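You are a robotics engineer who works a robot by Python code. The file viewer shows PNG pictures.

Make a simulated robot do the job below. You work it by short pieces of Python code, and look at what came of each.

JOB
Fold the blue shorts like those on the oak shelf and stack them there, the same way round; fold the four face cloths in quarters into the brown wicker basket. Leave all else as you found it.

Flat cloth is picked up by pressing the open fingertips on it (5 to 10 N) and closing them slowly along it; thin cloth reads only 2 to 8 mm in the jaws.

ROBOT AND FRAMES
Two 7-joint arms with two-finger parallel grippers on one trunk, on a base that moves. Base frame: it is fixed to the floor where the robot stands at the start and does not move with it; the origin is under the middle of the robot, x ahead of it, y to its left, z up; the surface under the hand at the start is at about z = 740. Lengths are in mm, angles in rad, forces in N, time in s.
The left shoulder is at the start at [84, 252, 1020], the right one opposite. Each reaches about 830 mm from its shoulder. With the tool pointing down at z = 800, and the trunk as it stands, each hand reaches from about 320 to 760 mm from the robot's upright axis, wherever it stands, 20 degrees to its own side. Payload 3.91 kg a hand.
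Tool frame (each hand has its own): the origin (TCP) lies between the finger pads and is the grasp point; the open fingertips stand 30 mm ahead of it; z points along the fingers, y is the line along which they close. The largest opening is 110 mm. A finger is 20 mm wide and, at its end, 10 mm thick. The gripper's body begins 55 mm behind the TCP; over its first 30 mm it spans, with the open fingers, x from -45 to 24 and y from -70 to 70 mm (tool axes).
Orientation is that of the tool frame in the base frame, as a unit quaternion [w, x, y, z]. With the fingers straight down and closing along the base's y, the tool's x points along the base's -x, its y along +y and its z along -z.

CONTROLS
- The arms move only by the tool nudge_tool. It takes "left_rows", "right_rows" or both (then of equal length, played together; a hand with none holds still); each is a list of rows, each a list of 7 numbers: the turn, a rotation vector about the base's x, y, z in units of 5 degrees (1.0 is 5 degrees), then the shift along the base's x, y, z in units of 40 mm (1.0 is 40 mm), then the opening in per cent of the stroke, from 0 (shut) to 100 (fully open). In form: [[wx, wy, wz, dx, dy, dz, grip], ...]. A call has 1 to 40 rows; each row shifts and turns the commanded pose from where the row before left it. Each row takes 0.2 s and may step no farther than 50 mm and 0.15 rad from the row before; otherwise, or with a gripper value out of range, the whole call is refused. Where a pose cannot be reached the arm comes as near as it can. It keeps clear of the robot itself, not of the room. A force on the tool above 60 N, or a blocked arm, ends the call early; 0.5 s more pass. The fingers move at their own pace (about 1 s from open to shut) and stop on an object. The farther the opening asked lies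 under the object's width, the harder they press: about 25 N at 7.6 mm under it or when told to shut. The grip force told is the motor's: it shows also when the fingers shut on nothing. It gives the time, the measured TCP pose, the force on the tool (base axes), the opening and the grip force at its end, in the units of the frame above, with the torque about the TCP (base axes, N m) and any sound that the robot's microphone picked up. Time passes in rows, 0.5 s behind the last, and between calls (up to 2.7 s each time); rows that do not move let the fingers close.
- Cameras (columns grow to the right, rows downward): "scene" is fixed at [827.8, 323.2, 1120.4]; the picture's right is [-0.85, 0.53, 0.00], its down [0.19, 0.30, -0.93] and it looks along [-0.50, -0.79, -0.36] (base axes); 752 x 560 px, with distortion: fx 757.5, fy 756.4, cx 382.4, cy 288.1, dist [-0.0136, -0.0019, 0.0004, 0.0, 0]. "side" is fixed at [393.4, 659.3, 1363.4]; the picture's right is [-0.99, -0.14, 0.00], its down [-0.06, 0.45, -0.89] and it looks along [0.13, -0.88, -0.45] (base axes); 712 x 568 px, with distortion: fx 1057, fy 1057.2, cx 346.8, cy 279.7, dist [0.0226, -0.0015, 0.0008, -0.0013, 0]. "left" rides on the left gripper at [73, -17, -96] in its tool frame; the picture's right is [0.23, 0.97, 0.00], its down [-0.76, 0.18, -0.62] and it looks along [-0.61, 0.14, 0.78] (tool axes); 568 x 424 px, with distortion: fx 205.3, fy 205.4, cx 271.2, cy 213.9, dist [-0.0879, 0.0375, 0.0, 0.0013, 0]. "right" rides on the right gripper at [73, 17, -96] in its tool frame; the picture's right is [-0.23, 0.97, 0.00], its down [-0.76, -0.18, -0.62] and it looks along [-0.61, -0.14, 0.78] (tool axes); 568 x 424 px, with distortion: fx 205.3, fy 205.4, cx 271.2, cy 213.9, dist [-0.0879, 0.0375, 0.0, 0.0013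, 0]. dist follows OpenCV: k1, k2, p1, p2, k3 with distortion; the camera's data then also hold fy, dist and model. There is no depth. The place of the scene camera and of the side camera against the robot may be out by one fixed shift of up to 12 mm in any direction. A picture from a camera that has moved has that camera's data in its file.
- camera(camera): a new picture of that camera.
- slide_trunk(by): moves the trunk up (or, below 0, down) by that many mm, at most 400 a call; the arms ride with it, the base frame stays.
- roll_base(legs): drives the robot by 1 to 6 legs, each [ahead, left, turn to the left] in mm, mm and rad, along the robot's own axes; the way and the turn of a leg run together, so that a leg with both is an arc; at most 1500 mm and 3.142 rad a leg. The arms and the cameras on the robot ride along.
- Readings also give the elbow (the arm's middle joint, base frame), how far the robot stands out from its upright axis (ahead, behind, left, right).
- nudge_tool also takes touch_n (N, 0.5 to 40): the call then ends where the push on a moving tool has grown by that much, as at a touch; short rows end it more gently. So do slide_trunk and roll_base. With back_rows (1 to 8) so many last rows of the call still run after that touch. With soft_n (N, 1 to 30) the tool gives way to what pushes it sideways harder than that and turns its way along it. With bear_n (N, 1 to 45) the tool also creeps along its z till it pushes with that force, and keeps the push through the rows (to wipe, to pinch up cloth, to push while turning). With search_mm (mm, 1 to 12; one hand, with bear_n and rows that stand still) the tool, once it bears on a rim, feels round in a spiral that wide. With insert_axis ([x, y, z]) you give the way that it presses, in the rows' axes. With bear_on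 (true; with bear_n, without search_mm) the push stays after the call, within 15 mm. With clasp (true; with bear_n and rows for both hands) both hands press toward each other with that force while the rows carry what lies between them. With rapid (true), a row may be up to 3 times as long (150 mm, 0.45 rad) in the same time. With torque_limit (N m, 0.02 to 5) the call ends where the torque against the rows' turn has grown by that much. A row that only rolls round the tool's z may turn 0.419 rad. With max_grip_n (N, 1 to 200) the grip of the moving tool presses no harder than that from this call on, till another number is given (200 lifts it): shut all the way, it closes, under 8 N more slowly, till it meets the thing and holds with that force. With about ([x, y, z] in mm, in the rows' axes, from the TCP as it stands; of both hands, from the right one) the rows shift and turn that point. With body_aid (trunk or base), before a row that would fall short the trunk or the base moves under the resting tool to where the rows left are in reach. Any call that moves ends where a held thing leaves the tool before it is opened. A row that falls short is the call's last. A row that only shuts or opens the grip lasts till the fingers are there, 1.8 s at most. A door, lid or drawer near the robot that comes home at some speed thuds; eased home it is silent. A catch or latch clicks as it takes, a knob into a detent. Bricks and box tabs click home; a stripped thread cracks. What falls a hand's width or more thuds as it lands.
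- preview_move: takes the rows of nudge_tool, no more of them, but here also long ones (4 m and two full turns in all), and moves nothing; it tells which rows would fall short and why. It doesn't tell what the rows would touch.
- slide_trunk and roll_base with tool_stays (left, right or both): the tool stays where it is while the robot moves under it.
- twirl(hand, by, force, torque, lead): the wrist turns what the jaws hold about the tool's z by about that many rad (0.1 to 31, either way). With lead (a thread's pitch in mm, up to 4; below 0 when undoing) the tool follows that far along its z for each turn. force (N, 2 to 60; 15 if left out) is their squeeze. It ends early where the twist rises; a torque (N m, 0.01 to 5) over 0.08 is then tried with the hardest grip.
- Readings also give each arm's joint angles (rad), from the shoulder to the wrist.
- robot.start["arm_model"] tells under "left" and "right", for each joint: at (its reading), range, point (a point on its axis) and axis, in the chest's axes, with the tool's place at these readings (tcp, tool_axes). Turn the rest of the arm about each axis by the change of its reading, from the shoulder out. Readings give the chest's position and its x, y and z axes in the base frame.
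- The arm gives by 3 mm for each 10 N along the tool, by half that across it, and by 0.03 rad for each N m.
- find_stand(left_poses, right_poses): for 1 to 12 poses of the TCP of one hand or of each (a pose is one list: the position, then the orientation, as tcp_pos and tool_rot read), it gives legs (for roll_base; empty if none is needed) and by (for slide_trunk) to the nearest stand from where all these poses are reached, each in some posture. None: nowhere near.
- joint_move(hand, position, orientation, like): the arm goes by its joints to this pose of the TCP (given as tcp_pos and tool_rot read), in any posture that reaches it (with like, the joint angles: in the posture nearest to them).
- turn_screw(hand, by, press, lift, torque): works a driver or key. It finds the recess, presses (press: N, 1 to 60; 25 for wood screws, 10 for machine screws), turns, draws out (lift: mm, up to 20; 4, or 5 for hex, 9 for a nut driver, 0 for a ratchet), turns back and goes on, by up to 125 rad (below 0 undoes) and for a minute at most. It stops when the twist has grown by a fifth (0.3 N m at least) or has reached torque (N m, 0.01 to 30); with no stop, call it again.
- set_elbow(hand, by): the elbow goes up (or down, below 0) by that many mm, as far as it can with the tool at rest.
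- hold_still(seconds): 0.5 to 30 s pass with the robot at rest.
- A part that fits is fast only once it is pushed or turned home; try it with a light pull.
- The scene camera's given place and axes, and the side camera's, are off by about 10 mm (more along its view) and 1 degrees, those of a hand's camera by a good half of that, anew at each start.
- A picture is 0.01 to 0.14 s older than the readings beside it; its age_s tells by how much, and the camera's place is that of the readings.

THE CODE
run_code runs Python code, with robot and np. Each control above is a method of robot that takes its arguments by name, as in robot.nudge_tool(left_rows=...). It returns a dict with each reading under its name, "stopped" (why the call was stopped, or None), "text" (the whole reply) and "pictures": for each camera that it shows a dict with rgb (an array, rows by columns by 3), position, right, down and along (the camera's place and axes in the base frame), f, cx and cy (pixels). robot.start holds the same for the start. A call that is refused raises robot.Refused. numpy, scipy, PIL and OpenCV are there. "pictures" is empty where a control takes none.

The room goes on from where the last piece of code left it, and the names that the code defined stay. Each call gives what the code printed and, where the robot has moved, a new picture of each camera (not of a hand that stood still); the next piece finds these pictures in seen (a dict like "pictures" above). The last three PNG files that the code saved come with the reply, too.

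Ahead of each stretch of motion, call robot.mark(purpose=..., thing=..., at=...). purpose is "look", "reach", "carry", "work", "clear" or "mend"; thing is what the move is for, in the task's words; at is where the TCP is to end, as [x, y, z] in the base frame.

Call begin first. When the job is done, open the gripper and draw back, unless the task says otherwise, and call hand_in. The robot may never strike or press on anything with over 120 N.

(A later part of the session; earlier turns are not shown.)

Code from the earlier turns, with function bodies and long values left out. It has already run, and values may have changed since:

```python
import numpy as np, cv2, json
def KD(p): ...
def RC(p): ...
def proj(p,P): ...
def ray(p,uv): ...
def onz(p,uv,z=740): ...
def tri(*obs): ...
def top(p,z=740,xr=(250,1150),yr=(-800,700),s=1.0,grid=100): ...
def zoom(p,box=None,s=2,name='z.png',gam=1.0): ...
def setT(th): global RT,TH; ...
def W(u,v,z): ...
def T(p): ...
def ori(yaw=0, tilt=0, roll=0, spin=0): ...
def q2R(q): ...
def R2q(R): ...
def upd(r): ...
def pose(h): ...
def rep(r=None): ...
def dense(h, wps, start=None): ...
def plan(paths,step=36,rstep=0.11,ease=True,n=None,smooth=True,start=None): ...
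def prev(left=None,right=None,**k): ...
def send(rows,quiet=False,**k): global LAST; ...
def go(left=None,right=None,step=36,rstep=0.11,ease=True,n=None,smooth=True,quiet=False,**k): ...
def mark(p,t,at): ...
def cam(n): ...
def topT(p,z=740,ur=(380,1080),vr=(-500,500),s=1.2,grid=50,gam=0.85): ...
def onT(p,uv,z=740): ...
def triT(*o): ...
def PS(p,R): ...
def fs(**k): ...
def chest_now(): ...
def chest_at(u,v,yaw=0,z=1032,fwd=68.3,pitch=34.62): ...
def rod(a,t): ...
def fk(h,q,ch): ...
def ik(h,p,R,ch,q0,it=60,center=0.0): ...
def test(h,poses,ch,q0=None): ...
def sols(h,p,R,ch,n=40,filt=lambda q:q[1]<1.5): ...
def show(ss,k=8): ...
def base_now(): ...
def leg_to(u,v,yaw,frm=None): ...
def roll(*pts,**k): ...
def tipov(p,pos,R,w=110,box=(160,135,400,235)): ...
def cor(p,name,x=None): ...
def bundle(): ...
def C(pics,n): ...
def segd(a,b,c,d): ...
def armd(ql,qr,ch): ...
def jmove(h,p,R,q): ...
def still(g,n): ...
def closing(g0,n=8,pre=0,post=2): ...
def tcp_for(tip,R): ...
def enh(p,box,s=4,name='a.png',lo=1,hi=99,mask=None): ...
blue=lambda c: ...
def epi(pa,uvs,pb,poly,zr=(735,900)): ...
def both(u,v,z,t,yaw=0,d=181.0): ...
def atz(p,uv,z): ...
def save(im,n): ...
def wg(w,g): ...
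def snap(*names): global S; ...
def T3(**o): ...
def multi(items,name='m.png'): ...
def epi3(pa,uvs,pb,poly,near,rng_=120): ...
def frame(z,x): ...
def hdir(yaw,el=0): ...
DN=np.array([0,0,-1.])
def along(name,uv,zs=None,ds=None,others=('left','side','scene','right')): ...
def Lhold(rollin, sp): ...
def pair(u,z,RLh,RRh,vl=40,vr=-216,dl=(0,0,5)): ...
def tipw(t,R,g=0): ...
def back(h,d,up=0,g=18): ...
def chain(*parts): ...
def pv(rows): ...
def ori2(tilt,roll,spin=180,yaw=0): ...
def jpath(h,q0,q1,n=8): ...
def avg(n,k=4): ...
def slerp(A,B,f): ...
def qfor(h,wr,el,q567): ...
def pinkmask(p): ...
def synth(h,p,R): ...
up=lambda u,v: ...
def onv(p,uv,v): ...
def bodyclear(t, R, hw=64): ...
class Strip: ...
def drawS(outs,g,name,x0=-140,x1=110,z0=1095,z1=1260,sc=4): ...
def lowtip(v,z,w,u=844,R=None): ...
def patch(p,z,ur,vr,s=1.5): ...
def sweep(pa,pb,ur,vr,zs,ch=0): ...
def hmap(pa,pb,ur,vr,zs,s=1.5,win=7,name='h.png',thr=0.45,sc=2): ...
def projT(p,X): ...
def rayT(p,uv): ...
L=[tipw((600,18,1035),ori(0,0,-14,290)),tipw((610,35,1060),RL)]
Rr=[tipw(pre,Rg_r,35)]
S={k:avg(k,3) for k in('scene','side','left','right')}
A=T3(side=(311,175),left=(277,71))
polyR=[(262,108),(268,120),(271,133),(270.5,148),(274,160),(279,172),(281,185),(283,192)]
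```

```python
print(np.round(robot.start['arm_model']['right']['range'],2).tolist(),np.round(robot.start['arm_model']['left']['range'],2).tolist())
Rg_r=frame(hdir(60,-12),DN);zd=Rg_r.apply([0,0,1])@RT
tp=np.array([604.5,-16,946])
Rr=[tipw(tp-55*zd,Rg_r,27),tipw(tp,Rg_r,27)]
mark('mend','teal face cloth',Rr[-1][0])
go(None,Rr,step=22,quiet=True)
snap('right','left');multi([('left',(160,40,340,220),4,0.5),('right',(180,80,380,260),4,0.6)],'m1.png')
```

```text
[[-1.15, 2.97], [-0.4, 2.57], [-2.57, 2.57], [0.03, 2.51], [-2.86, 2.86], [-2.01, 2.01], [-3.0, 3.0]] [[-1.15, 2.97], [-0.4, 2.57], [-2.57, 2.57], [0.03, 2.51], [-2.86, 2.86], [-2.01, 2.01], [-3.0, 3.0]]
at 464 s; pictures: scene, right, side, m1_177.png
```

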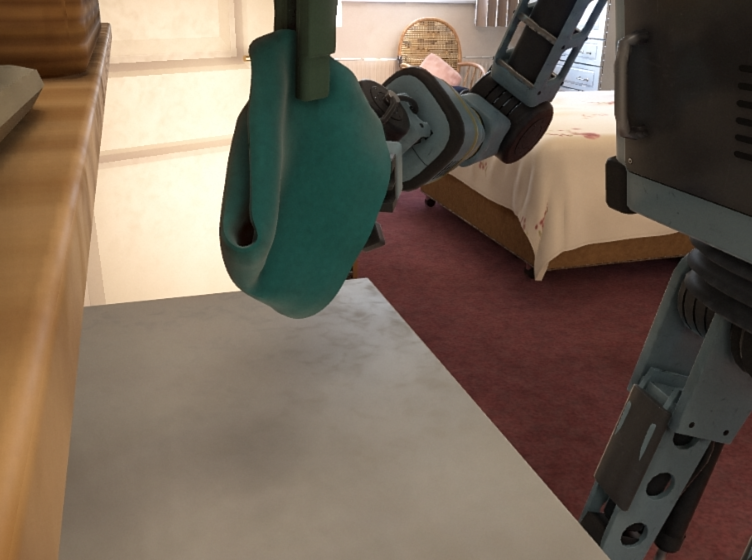

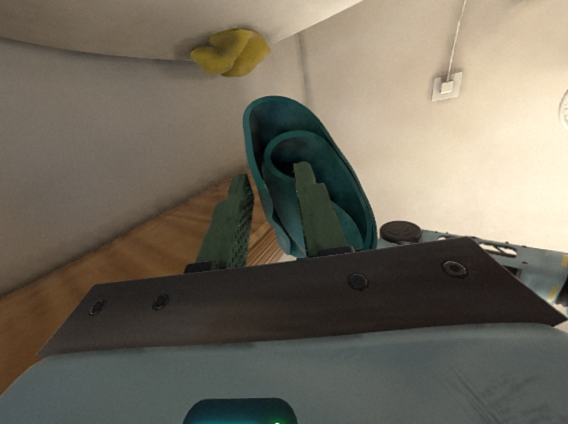

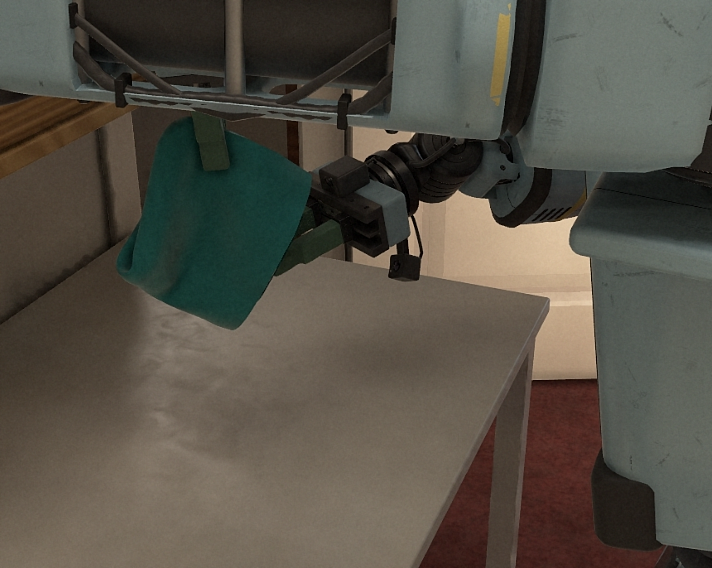

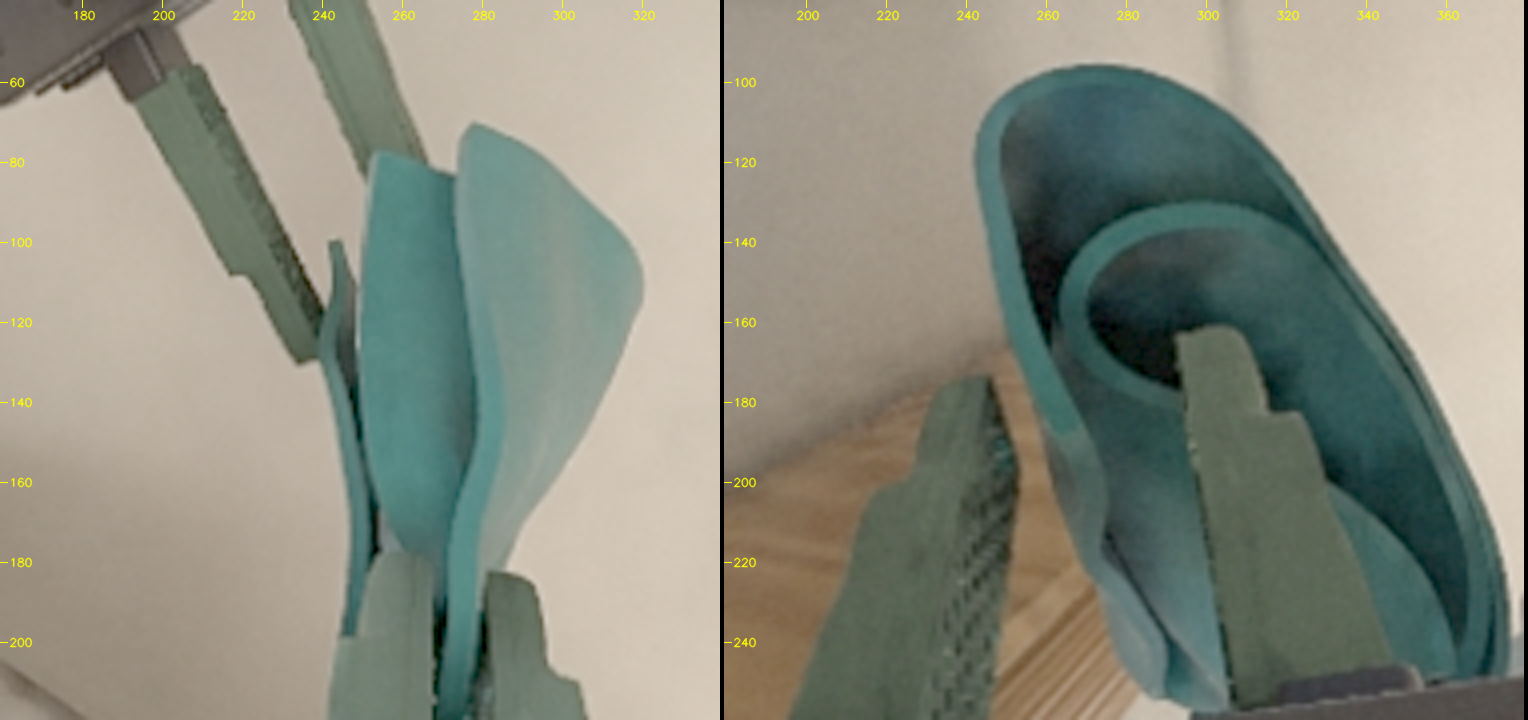

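```python
send({'right_rows':closing(27,3,post=2)})
snap('right','left');multi([('left',(160,40,340,220),4,0.5),('right',(180,80,380,260),4,0.6)],'m1.png')
Rh=ori(0,0,18,-75)
Lp=frame(hdir(-60,-45),-np.array(DN))
qR=test('right',[tipw((600,-30,1010),slerp(Rg_r,Rh,.45))[:2],tipw((590,-40,1076),Rh)[:2]],chest_now())
pl,Rl0=pose('left')
qL=test('left',[tipw((600,80,1100),slerp(Rl0,Lp,.2))[:2],tipw((560,190,1080),slerp(Rl0,Lp,.6))[:2],tipw((520,240,1010),Lp)[:2],tipw((520,100,900),frame(hdir(-55,-15),-np.array(DN)))[:2],tipw((580,20,870),frame(hdir(-55,-15),-np.array(DN)))[:2],tipw((600,170,1046),ori(0,0,-12,-90))[:2]],chest_now())
```

```text
t 470.7 stopped: None
  left uvz [ 610.    41.1 1089.9] z [-0.   -0.2  -0.98] y [-0.42  0.89 -0.18] F [-0.5  0.1 -0.2] w 7.5 gf 22.7 elb [ 538.  380. 1273.] q [ 1.78  0.35 -1.57  1.78 -1.48  1.37 -1.28]
  right uvz [590.2 -41.2 952.7] z [ 0.48  0.85 -0.21] y [-0.87  0.49 -0.  ] F [-0.5 -0.2 -0.6] w 3.5 gf 10.2 elb [ 249.1 -383.1  969.3] q [ 0.18  0.58 -0.51  2.05 -1.83  0.53  2.34]
right [ 591.2  -51.4 1029. ] err 0.0 0.0 q [ 0.43  0.35 -0.3   2.23 -2.15  1.52  2.75] elbow [ 331. -318.  958.] wrist [ 535. -187. 1150.]
right [ 590.   -49.3 1104.5] err 13.9 0.101 q [ 1.07  0.39 -0.66  2.   -1.86  1.98  2.97] elbow [ 480. -321. 1080.] wrist [ 601. -116. 1277.]
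left [ 600.    90.  1128.3] err 0.0 0.0 q [ 1.79  0.57 -1.49  1.94 -1.41  1.33 -1.03] elbow [ 511.  448. 1277.] wrist [ 600.  154. 1307.]
left [ 556.3  206.4 1104.9] err 0.0 0.0 q [ 1.65  1.13 -1.46  2.3  -1.44  1.04 -0.61] elbow [ 385.  580. 1245.] wrist [ 533.  310. 1262.]
left [ 509.4  258.4 1031.2] err 9.0 0.008 q [ 1.39  1.48 -1.6   2.48 -1.87  0.59 -0.02] elbow [ 271.  621. 1233.] wrist [ 449.  379. 1163.]
left [503.4 123.7 907.8] err 0.0 0.0 q [-0.02  0.74 -0.69  2.18 -2.41  0.24 -0.33] elbow [195. 503. 996.] wrist [398. 274. 957.]
left [563.4  43.7 877.8] err 0.0 0.0 q [ 0.19  0.45 -0.79  1.91 -2.45  0.31 -0.37] elbow [247. 419. 946.] wrist [458. 194. 927.]
left [ 600.   176.2 1075.3] err 0.0 0.0 q [ 1.61  0.75 -1.4   2.02 -1.55  1.49 -0.31] elbow [ 478.  497. 1227.] wrist [ 600.  216. 1261.]
at 471 s; pictures: scene, right, side, m1_178.png
```

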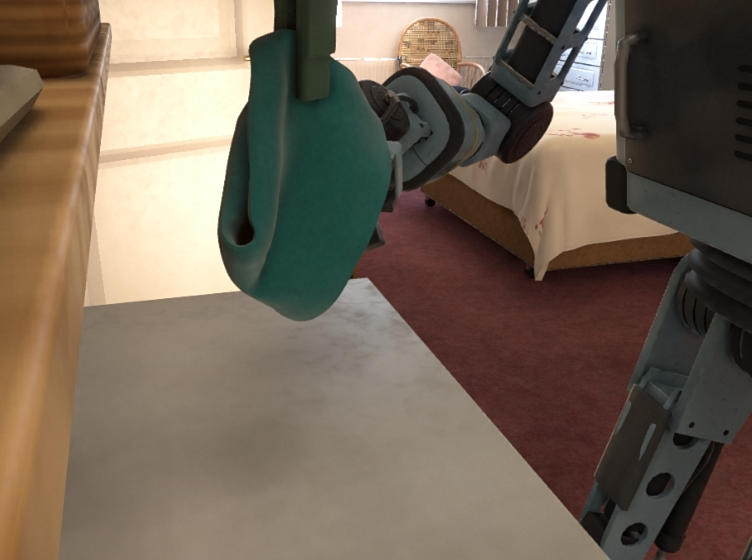

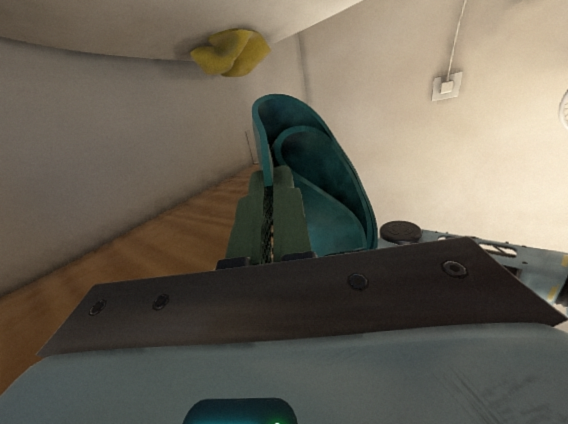

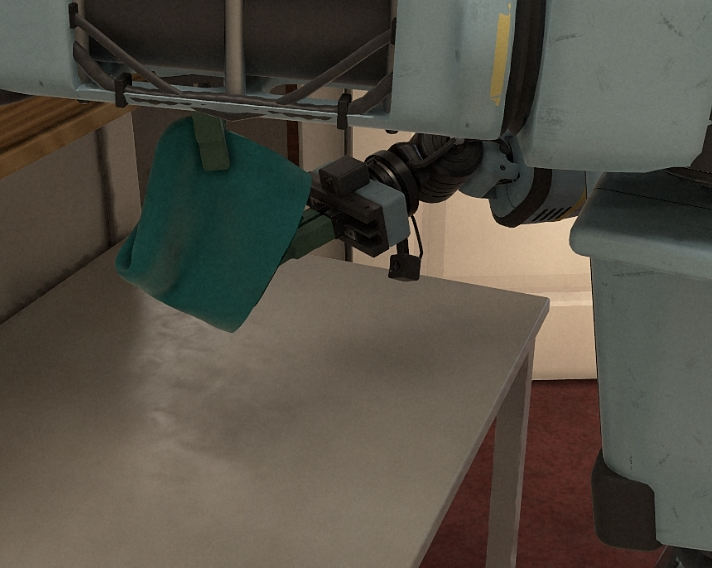

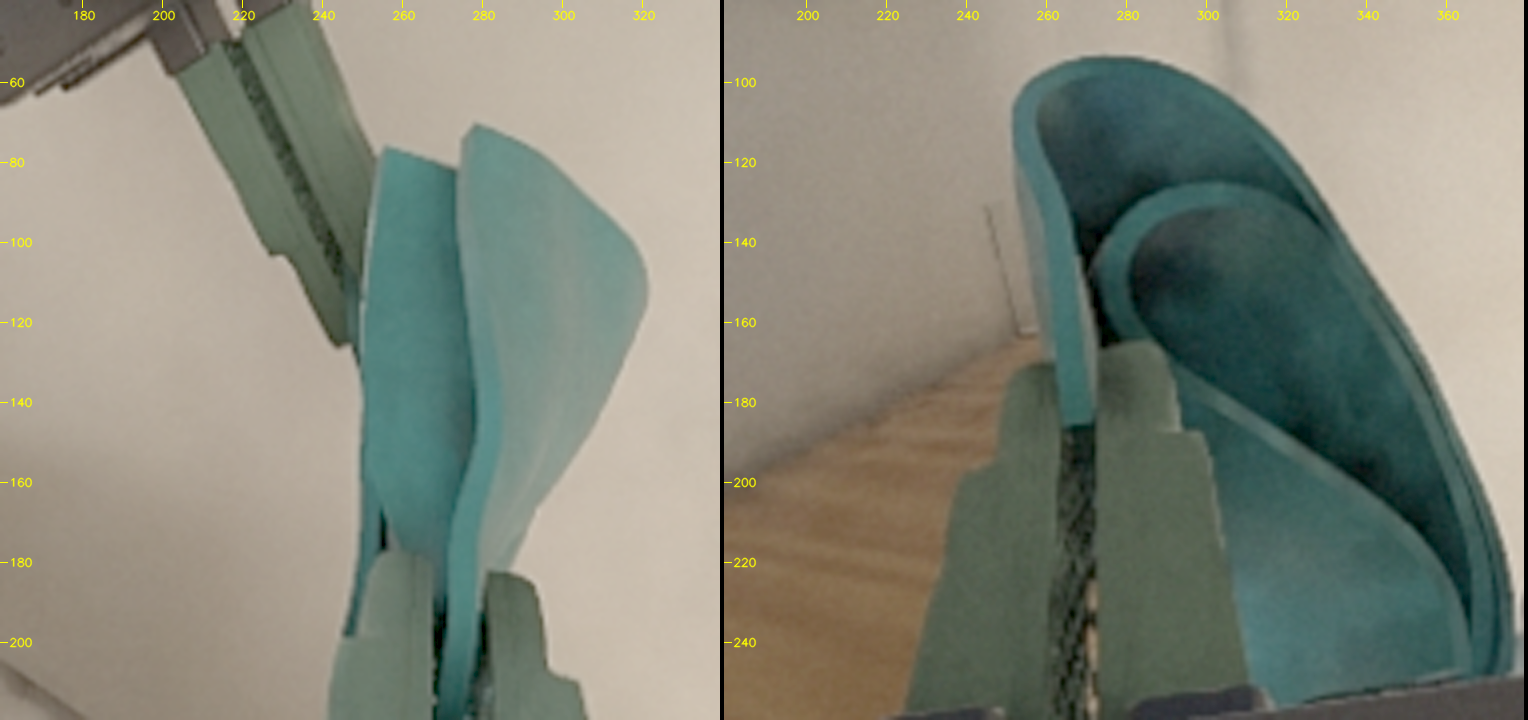

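```python
UPv=-np.array(DN)
Rh=ori(0,0,24,-100)
Lp=frame(hdir(-55,-48),UPv)
L0=[back('left',35,0,35)]
L1=[tipw((600,130,1120),slerp(Rl0,Lp,.35),35),tipw((560,235,1030),Lp,35)]
R1=[tipw((600,-45,1005),slerp(Rg_r,Rh,.4)),tipw((590,-60,1076),Rh)]
test('right',[w[:2] for w in R1],chest_now());test('left',[w[:2] for w in L1],chest_now())
rows=chain((L0,None,dict(step=14)),(L1,R1,dict(step=30,rstep=0.1)))
rows['left_rows']=still(35,2)+rows['left_rows'];rows['right_rows']=still(0,2)+rows['right_rows']
for r_ in rows['left_rows']: r_[6]=35.
r=pv(rows)
if 'fall short' not in r['text']:
    mark('mend','teal face cloth',R1[-1][0]);send(rows)
    snap();multi([('scene',(180,20,460,500),1.9,0.6),('side',(150,80,450,500),2.1,0.55)],'m2.png')
```

```text
right [ 591.8  -68.8 1021.4] err 0.0 0.0 q [ 0.52  0.74 -0.54  2.19 -1.87  1.04  2.6 ] elbow [ 332. -424. 1023.] wrist [ 540. -219. 1125.]
right [ 590.   -72.2 1103.4] err 0.0 0.0 q [ 1.14  0.6  -0.78  2.07 -1.68  1.76  2.65] elbow [ 468. -382. 1115.] wrist [ 590. -150. 1277.]
left [ 598.6  142.3 1147.3] err 0.0 0.0 q [ 1.8   0.77 -1.45  2.04 -1.37  1.28 -0.85] elbow [ 474.  503. 1277.] wrist [ 589.  220. 1320.]
left [ 548.5  251.4 1052.3] err 0.0 0.0 q [ 1.49  1.37 -1.57  2.45 -1.9   0.74  0.19] elbow [ 309.  612. 1232.] wrist [ 476.  356. 1194.]
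25 rows: every row is in reach
Traceback (most recent call last):
  File "code209", line 12, in <module>
    if 'fall short' not in r['text']:
                           ~^^^^^^^^
TypeError: 'bool' object is not subscriptable
at 471 s; pictures: scene, side
```

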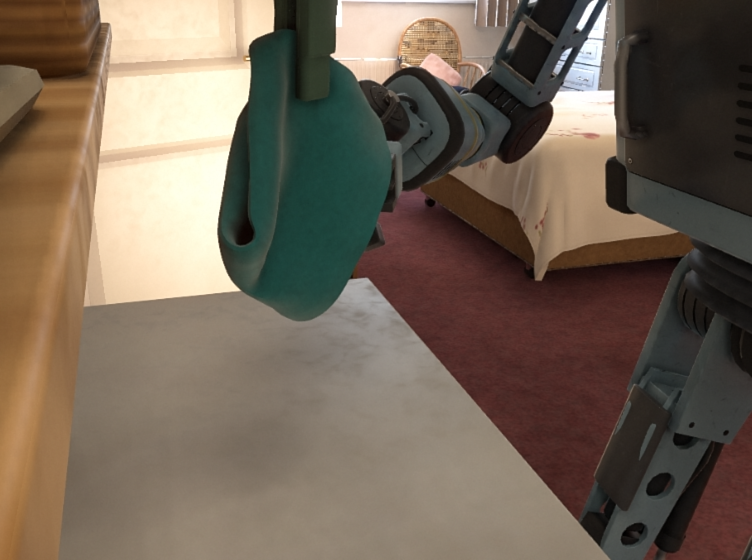

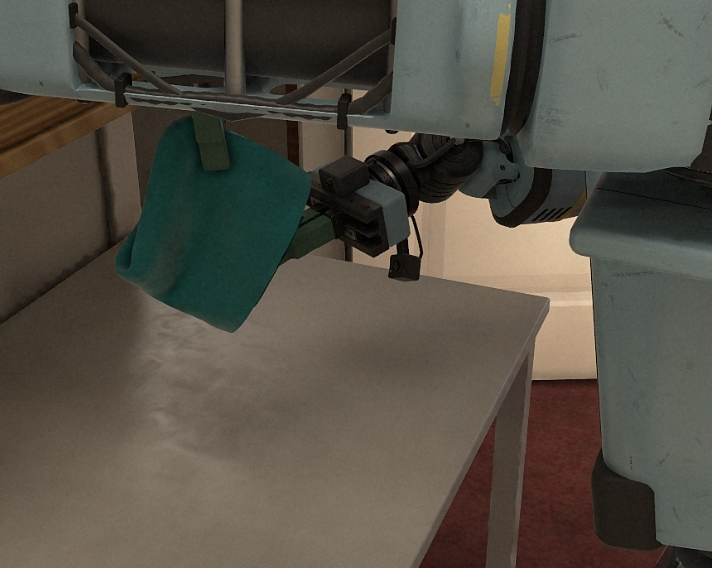

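```python
Lp=frame(hdir(-55,-28),UPv)
L1=[tipw((595,135,1105),slerp(Rl0,Lp,.3),35),tipw((555,190,1020),slerp(Rl0,Lp,.7),35),tipw((525,175,935),Lp,35)]
test('left',[w[:2] for w in L1],chest_now())
rows=chain((L0,None,dict(step=14)),(L1,R1,dict(step=30,rstep=0.1)))
rows['left_rows']=still(35,2)+rows['left_rows'];rows['right_rows']=still(0,2)+rows['right_rows']
for r_ in rows['left_rows']: r_[6]=35.
if pv(rows):
    mark('mend','teal face cloth',R1[-1][0]);send(rows)
    snap();multi([('scene',(180,20,460,500),1.9,0.6),('side',(150,80,450,500),2.1,0.55)],'m2.png')
```

```text
left [ 594.3  149.6 1131.2] err 0.0 0.0 q [ 1.72  0.84 -1.43  2.07 -1.36  1.2  -1.02] elbow [ 460.  520. 1258.] wrist [ 590.  242. 1297.]
left [ 547.4  211.7 1039.2] err 0.0 0.0 q [ 1.36  1.28 -1.52  2.35 -1.64  0.58 -0.59] elbow [ 331.  603. 1212.] wrist [ 499.  349. 1161.]
left [509.8 196.7 949.1] err 0.0 0.0 q [ 0.27  1.16 -0.87  2.38 -2.68  0.36  0.33] elbow [ 252.  589. 1105.] wrist [ 414.  334. 1038.]
26 rows: every row is in reach
t 476.6 stopped: None
  left uvz [510.3 196.9 949.4] z [ 0.51 -0.72 -0.47] y [-0.82 -0.58 -0.  ] F [-0.3 -0.6 -0.1] w 38.5 gf 0.2 elb [ 269.   594.5 1120.1] q [ 0.43  1.21 -1.05  2.38 -2.86  0.33  0.55]
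  right uvz [ 589.4  -72.5 1103.4] z [ 0.01  0.41 -0.91] y [-0.98 -0.16 -0.08] F [-0.2 -0.5 -0.4] w 3.3 gf 9.9 elb [ 467.8 -382.2 1113. ] q [ 1.14  0.6  -0.77  2.08 -1.69  1.76  2.65]
at 479 s; pictures: scene, right, left, side, m2_179.png
```

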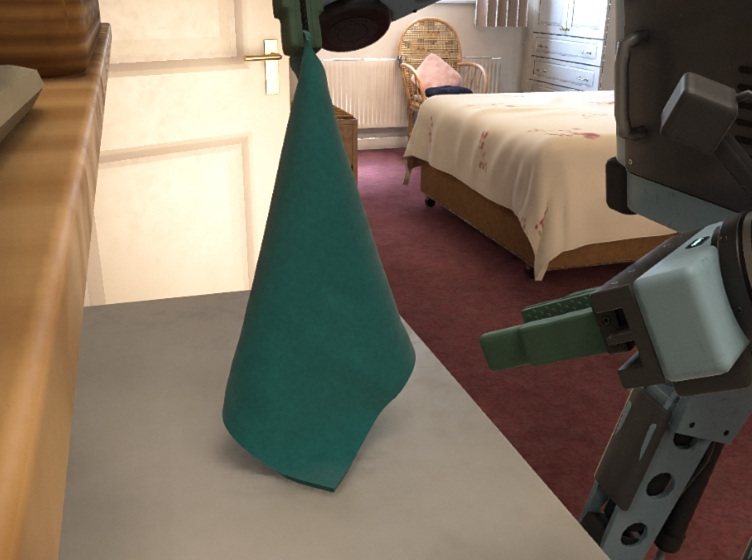

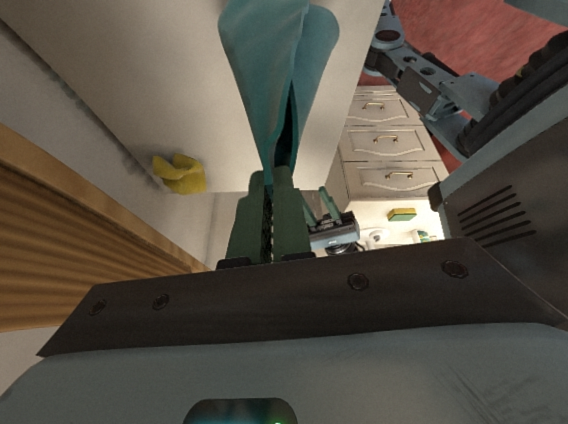

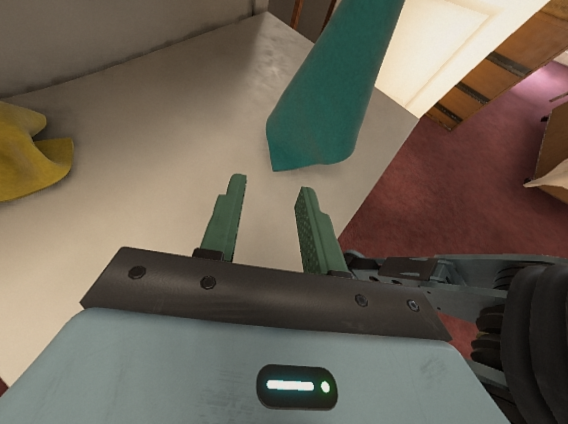

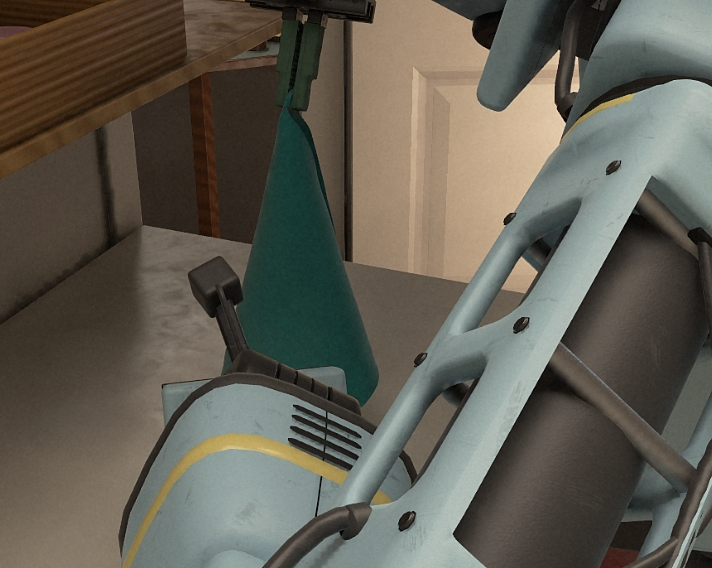

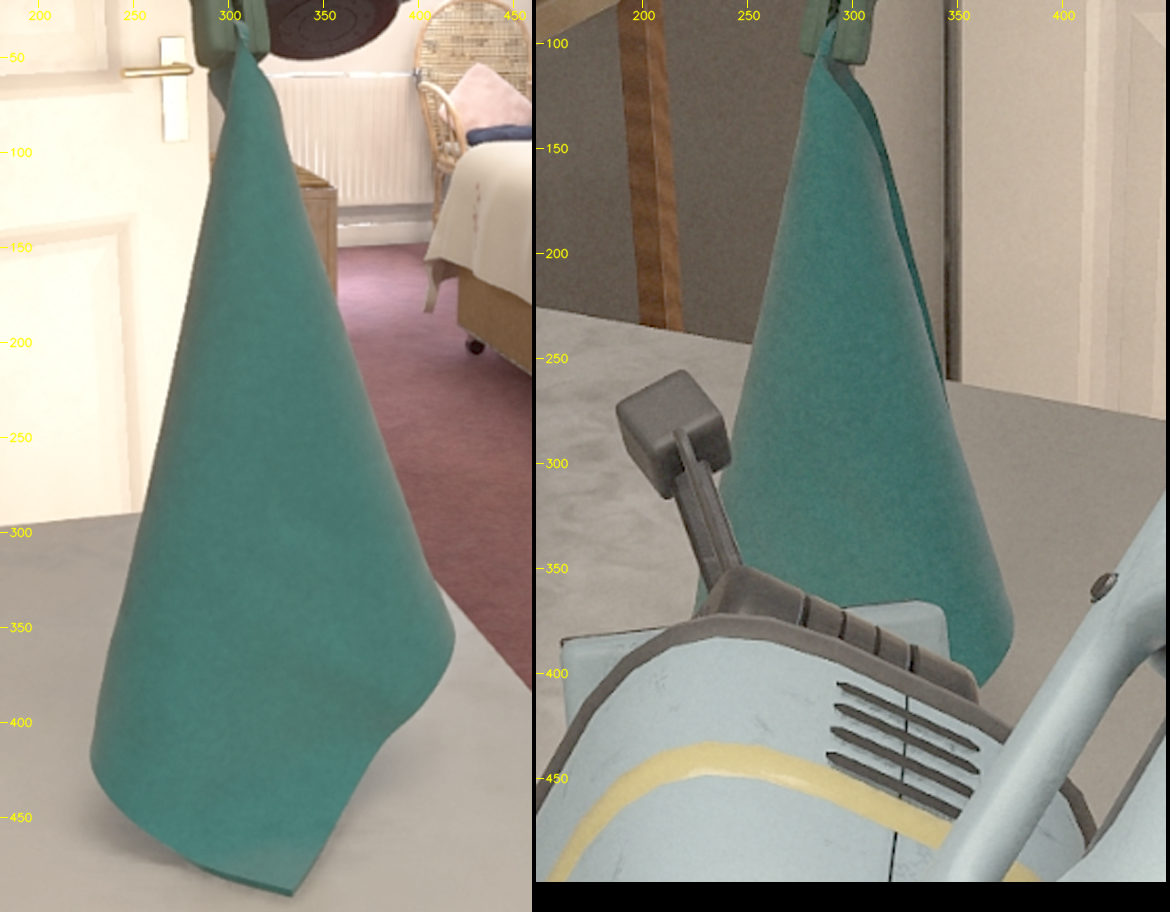

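```python
Rr=[tipw((590,-55,1100),ori(0,0,21,-125)),tipw((592,-50,1116),ori(0,0,18,-165)),tipw((595,-48,1118),ori(0,0,16,-210)),tipw((595,-48,1118),ori(0,0,16,-255))]
r=prev(None,Rr,rstep=0.145)
if 'fall short' not in r['text']:
    go(None,Rr,rstep=0.145)
    S={k:avg(k,3) for k in('scene','side','left','right')}
    multi([('scene',(180,20,460,500),1.9,0.6),('left',(200,0,420,200),4,0.55)],'m2.png')
```

```text
20 rows: every row is in reach
t 484.7 stopped: None
  left uvz [510.5 196.8 949.4] z [ 0.51 -0.72 -0.47] y [-0.82 -0.57 -0.  ] F [-0.1 -1.2 -0.2] w 38.5 gf 0.1 elb [ 269.2  594.5 1121.1] q [ 0.44  1.21 -1.05  2.38 -2.86  0.33  0.55]
  right uvz [ 595.   -56.1 1146.5] z [ 0.    0.27 -0.96] y [ 0.97 -0.25 -0.07] F [-0.5 -0.2 -0.8] w 3.3 gf 9.8 elb [ 505.1 -372.5 1199.1] q [ 1.48  0.58 -1.04  1.99 -1.54  1.74  0.06]
at 487 s; pictures: scene, right, side, m2_180.png
```

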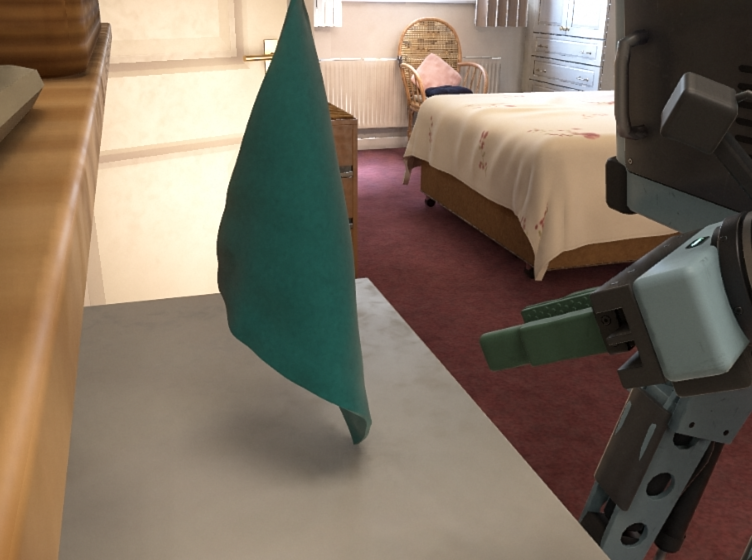

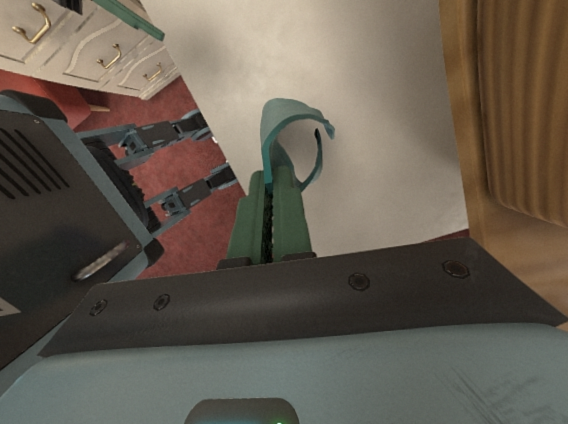

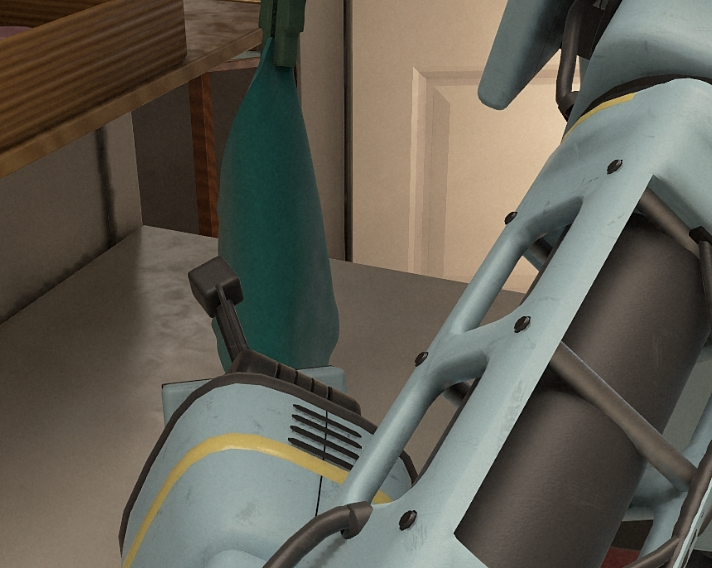

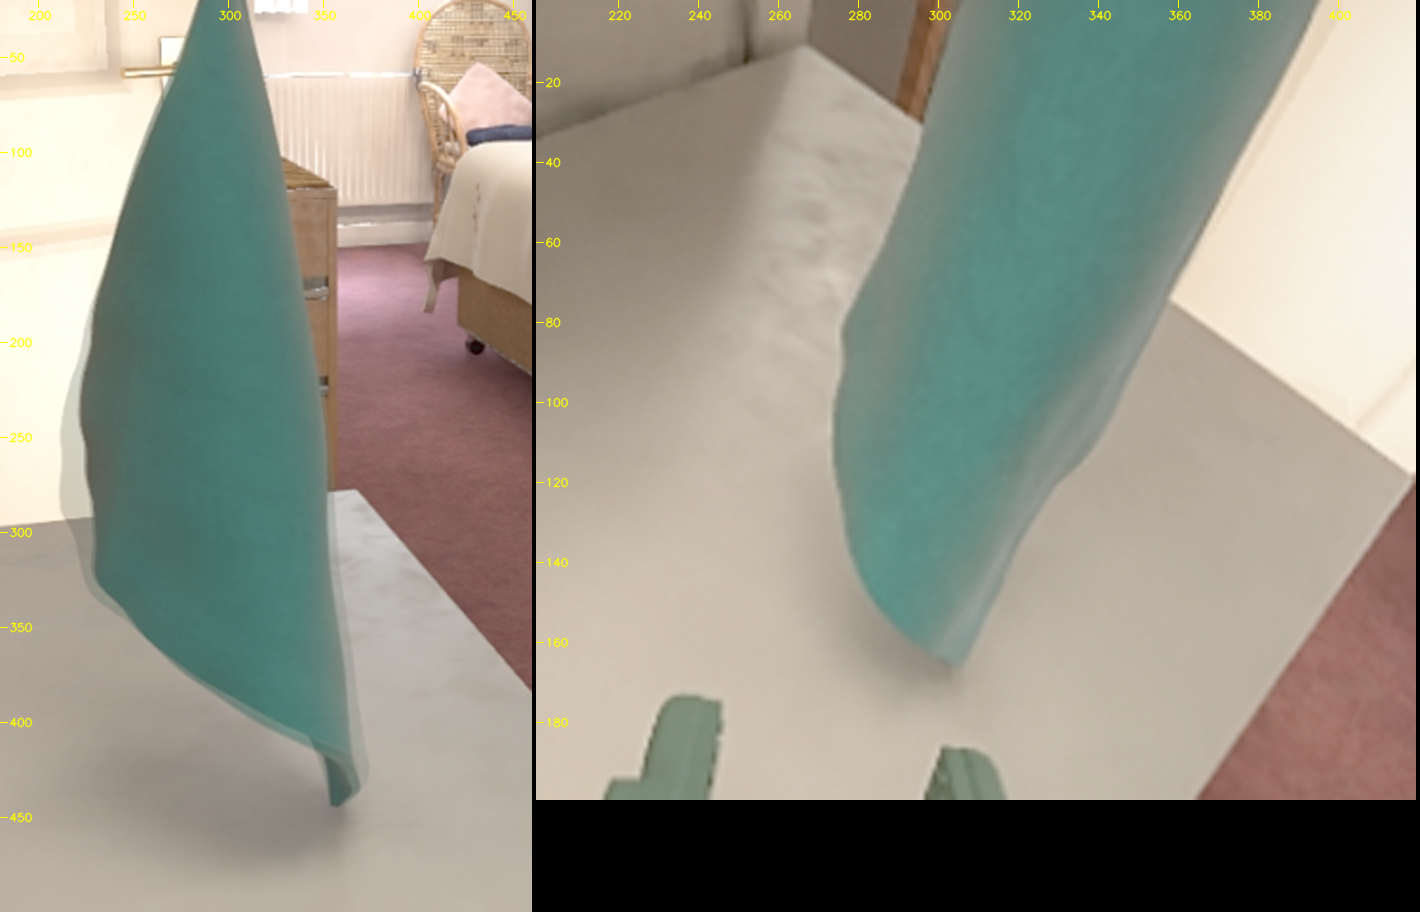

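```python
snap()
zoom(S['right'],(240,80,360,210),7,'z1.png',0.6)
print(T(S['right']['position']))
for z in(850,880): print(onT(S['right'],[(333,136),(330,126),(318,117),(317,129),(321,150)],z))
print(onT(S['scene'],[(230,325)],865))
```

```text
[ 627.7  -25.6 1248.7]
[[665.6 -65.5 850. ]
 [667.  -47.5 850. ]
 [653.8 -24.6 850. ]
 [644.6 -42.2 850. ]
 [637.3 -79.3 850. ]]
[[662.8 -62.6 880. ]
 [664.  -45.8 880. ]
 [651.8 -24.6 880. ]
 [643.3 -41.  880. ]
 [636.6 -75.3 880. ]]
[[658.4 -46.4 865. ]]
at 487 s; pictures: z1_181.png
```

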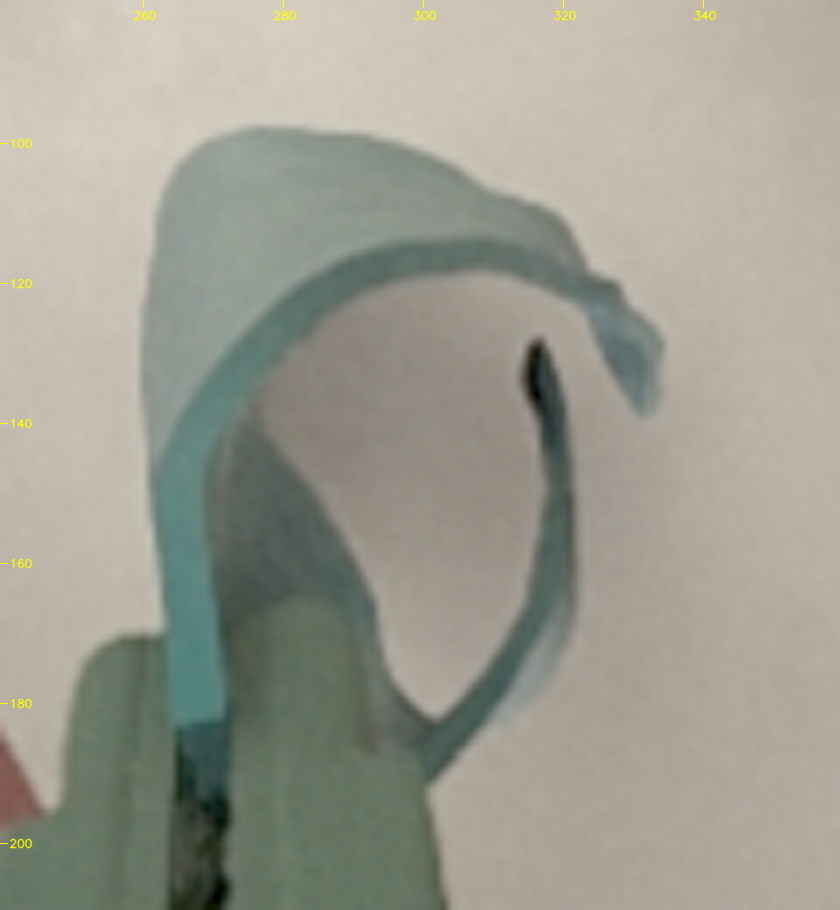

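```python
Rr=[tipw((603,-48,1118),ori(0,0,16,-305)),tipw((614,-48,1116),ori(0,0,16,-355)),tipw((622,-48,1108),ori(0,0,16,-395)),tipw((625,-48,1088),ori(0,0,16,-405))]
r=prev(None,Rr,rstep=0.145)
if 'fall short' not in r['text']:
    go(None,Rr,rstep=0.145)
    snap()
    multi([('scene',(180,20,460,500),1.9,0.6),('left',(200,0,420,200),4,0.55)],'m2.png');zoom(S['right'],(200,0,400,200),4.5,'z1.png',0.6)
```

```text
20 rows: every row is in reach
t 491.1 stopped: None
  left uvz [510.5 196.7 949.5] z [ 0.51 -0.72 -0.47] y [-0.82 -0.57 -0.  ] F [-0.2 -1.  -0.1] w 38.5 gf 0.0 elb [ 269.2  594.5 1121.1] q [ 0.44  1.21 -1.05  2.38 -2.86  0.33  0.55]
  right uvz [ 624.3  -56.9 1116.3] z [-0.    0.27 -0.96] y [-0.7   0.68  0.2 ] F [-0.3 -0.3 -0.6] w 3.3 gf 9.5 elb [ 503.8 -368.5 1181.9] q [ 1.43  0.57 -1.06  1.9  -1.62  1.71 -2.66]
at 493 s; pictures: scene, right, side, m2_182.png, z1_183.png
```

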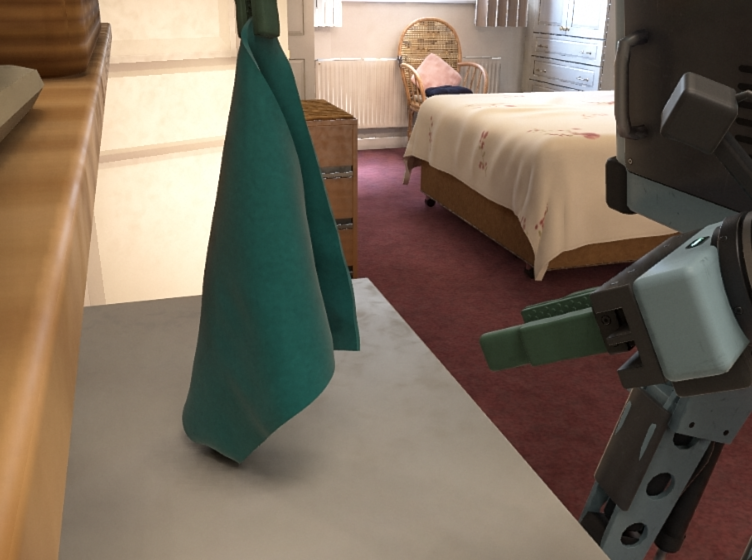

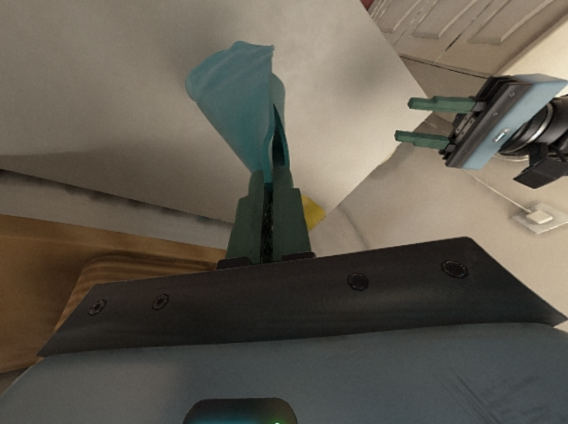

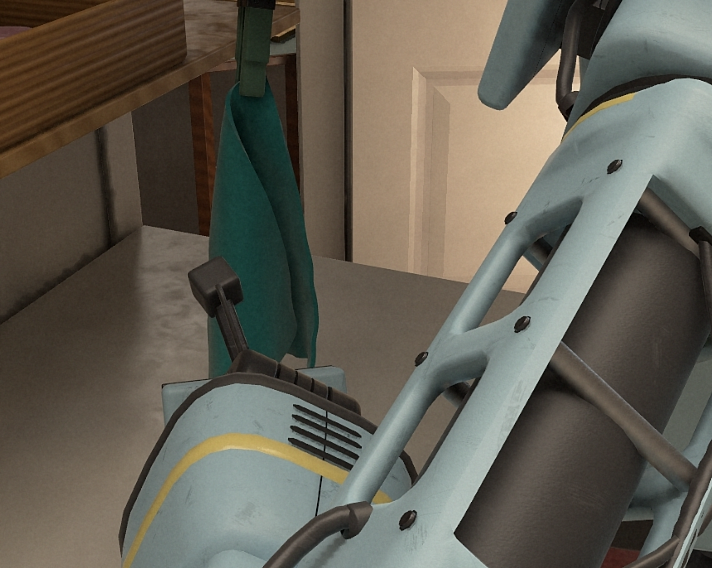

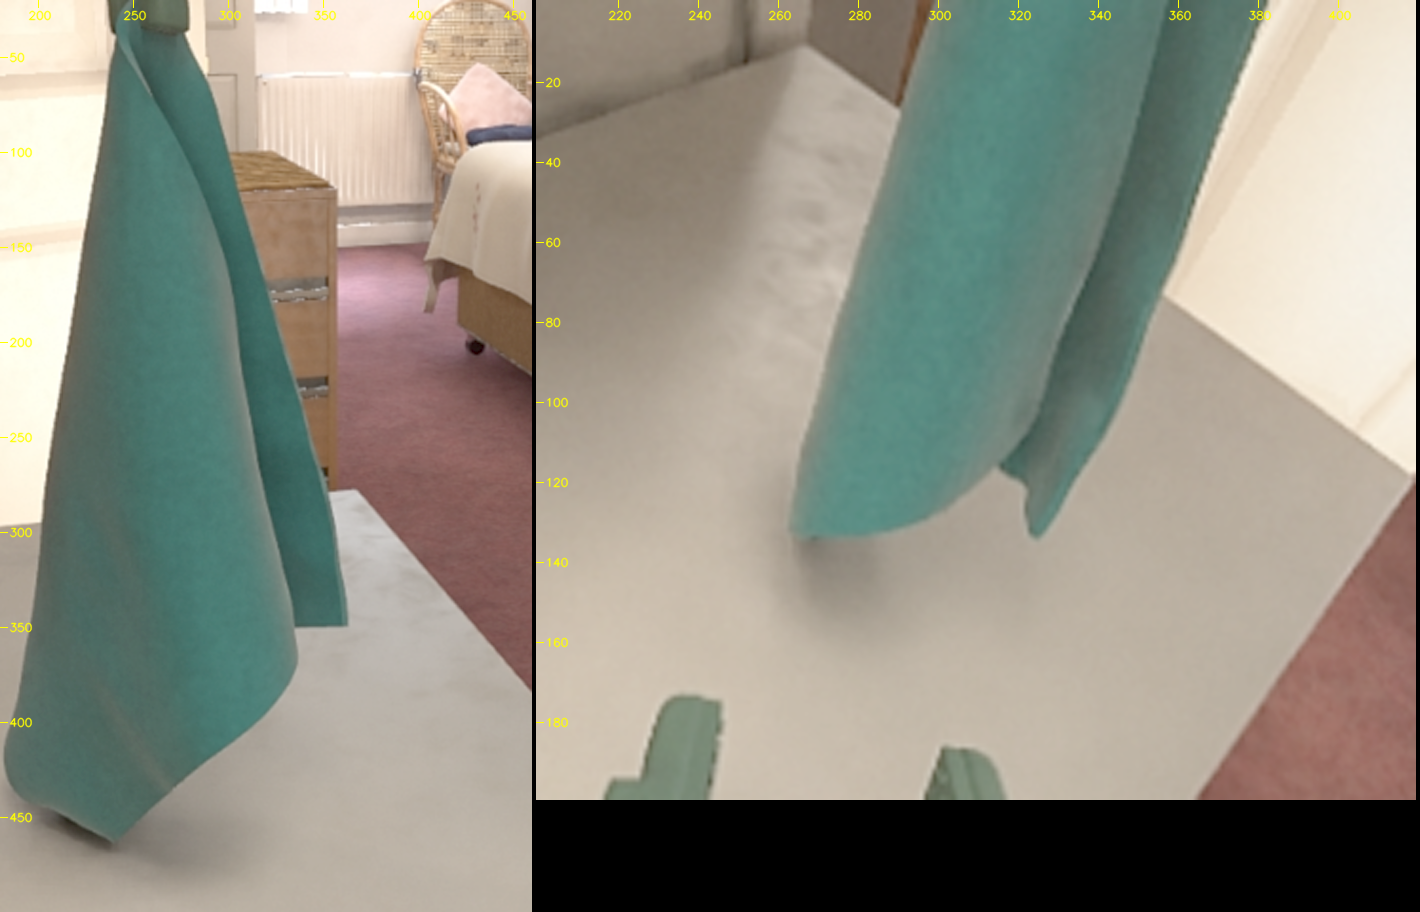

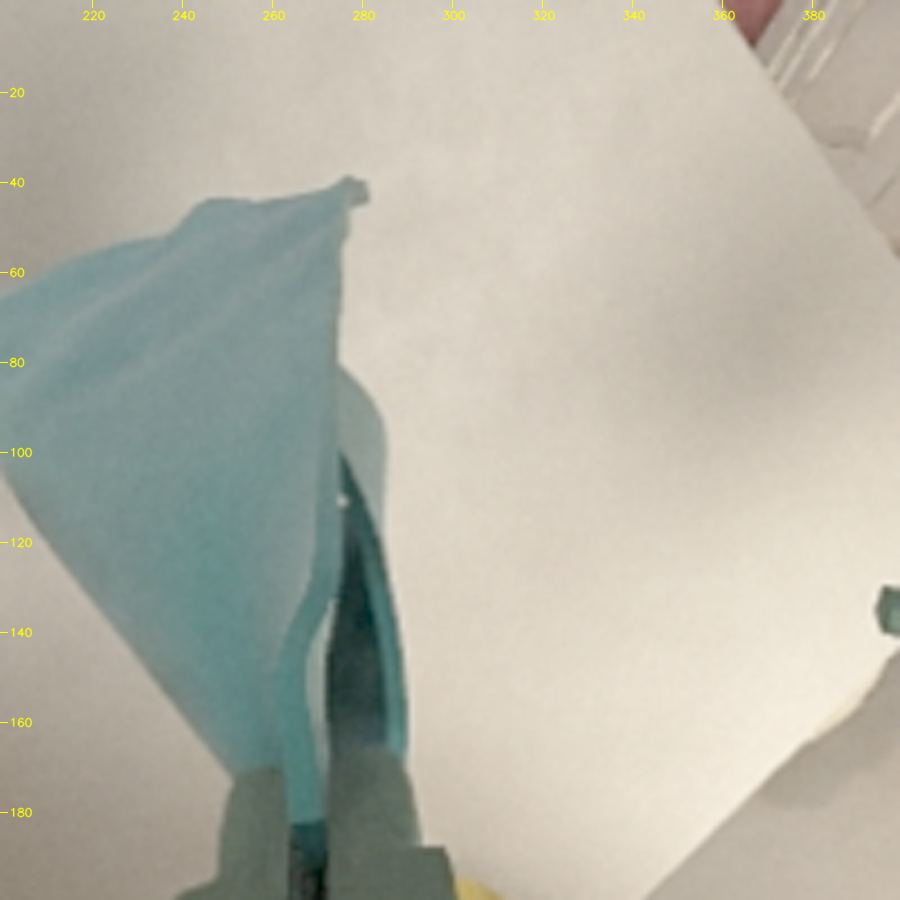

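```python
snap()
multi([('scene',(300,250,400,400),4,0.6),('left',(290,70,360,150),7,0.55),('right',(210,20,310,100),6,0.6),('side',(270,290,340,390),5,0.55)],'m2.png')
C=T3(scene=(362,350),left=(325,134),right=(280,43))
polyL=[(325,134),(333,120),(341,106),(349,88),(357,70),(368,35)]
print(epi3(S['scene'],[(360,325),(354,280),(340,230)],S['left'],polyL,C+[10,0,50],90))
print(epi3(S['scene'],[(352,350),(342,350),(334,350)],S['left'],[(325,134),(322,130),(321.5,122),(320,118.5),(315,116)],C,60))
```

```text
[551.9 -20.7 840.6] [2.7, 2.9, 5.5]
(360, 325) [555.6 -23.3 862.2] 0.0
(354, 280) [558.8 -30.1 899.7] 0.1
(340, 230) [567.5 -40.4 939.6] 0.1
[[555.6 -23.3 862.2]
 [558.8 -30.1 899.7]
 [567.5 -40.4 939.6]]
(352, 350) [562.3 -23.9 840. ] 0.1
(342, 350) [568.2 -34.2 836. ] 0.0
(334, 350) [572.8 -43.5 832.2] 0.0
[[562.3 -23.9 840. ]
 [568.2 -34.2 836. ]
 [572.8 -43.5 832.2]]
at 493 s; pictures: m2_184.png
```

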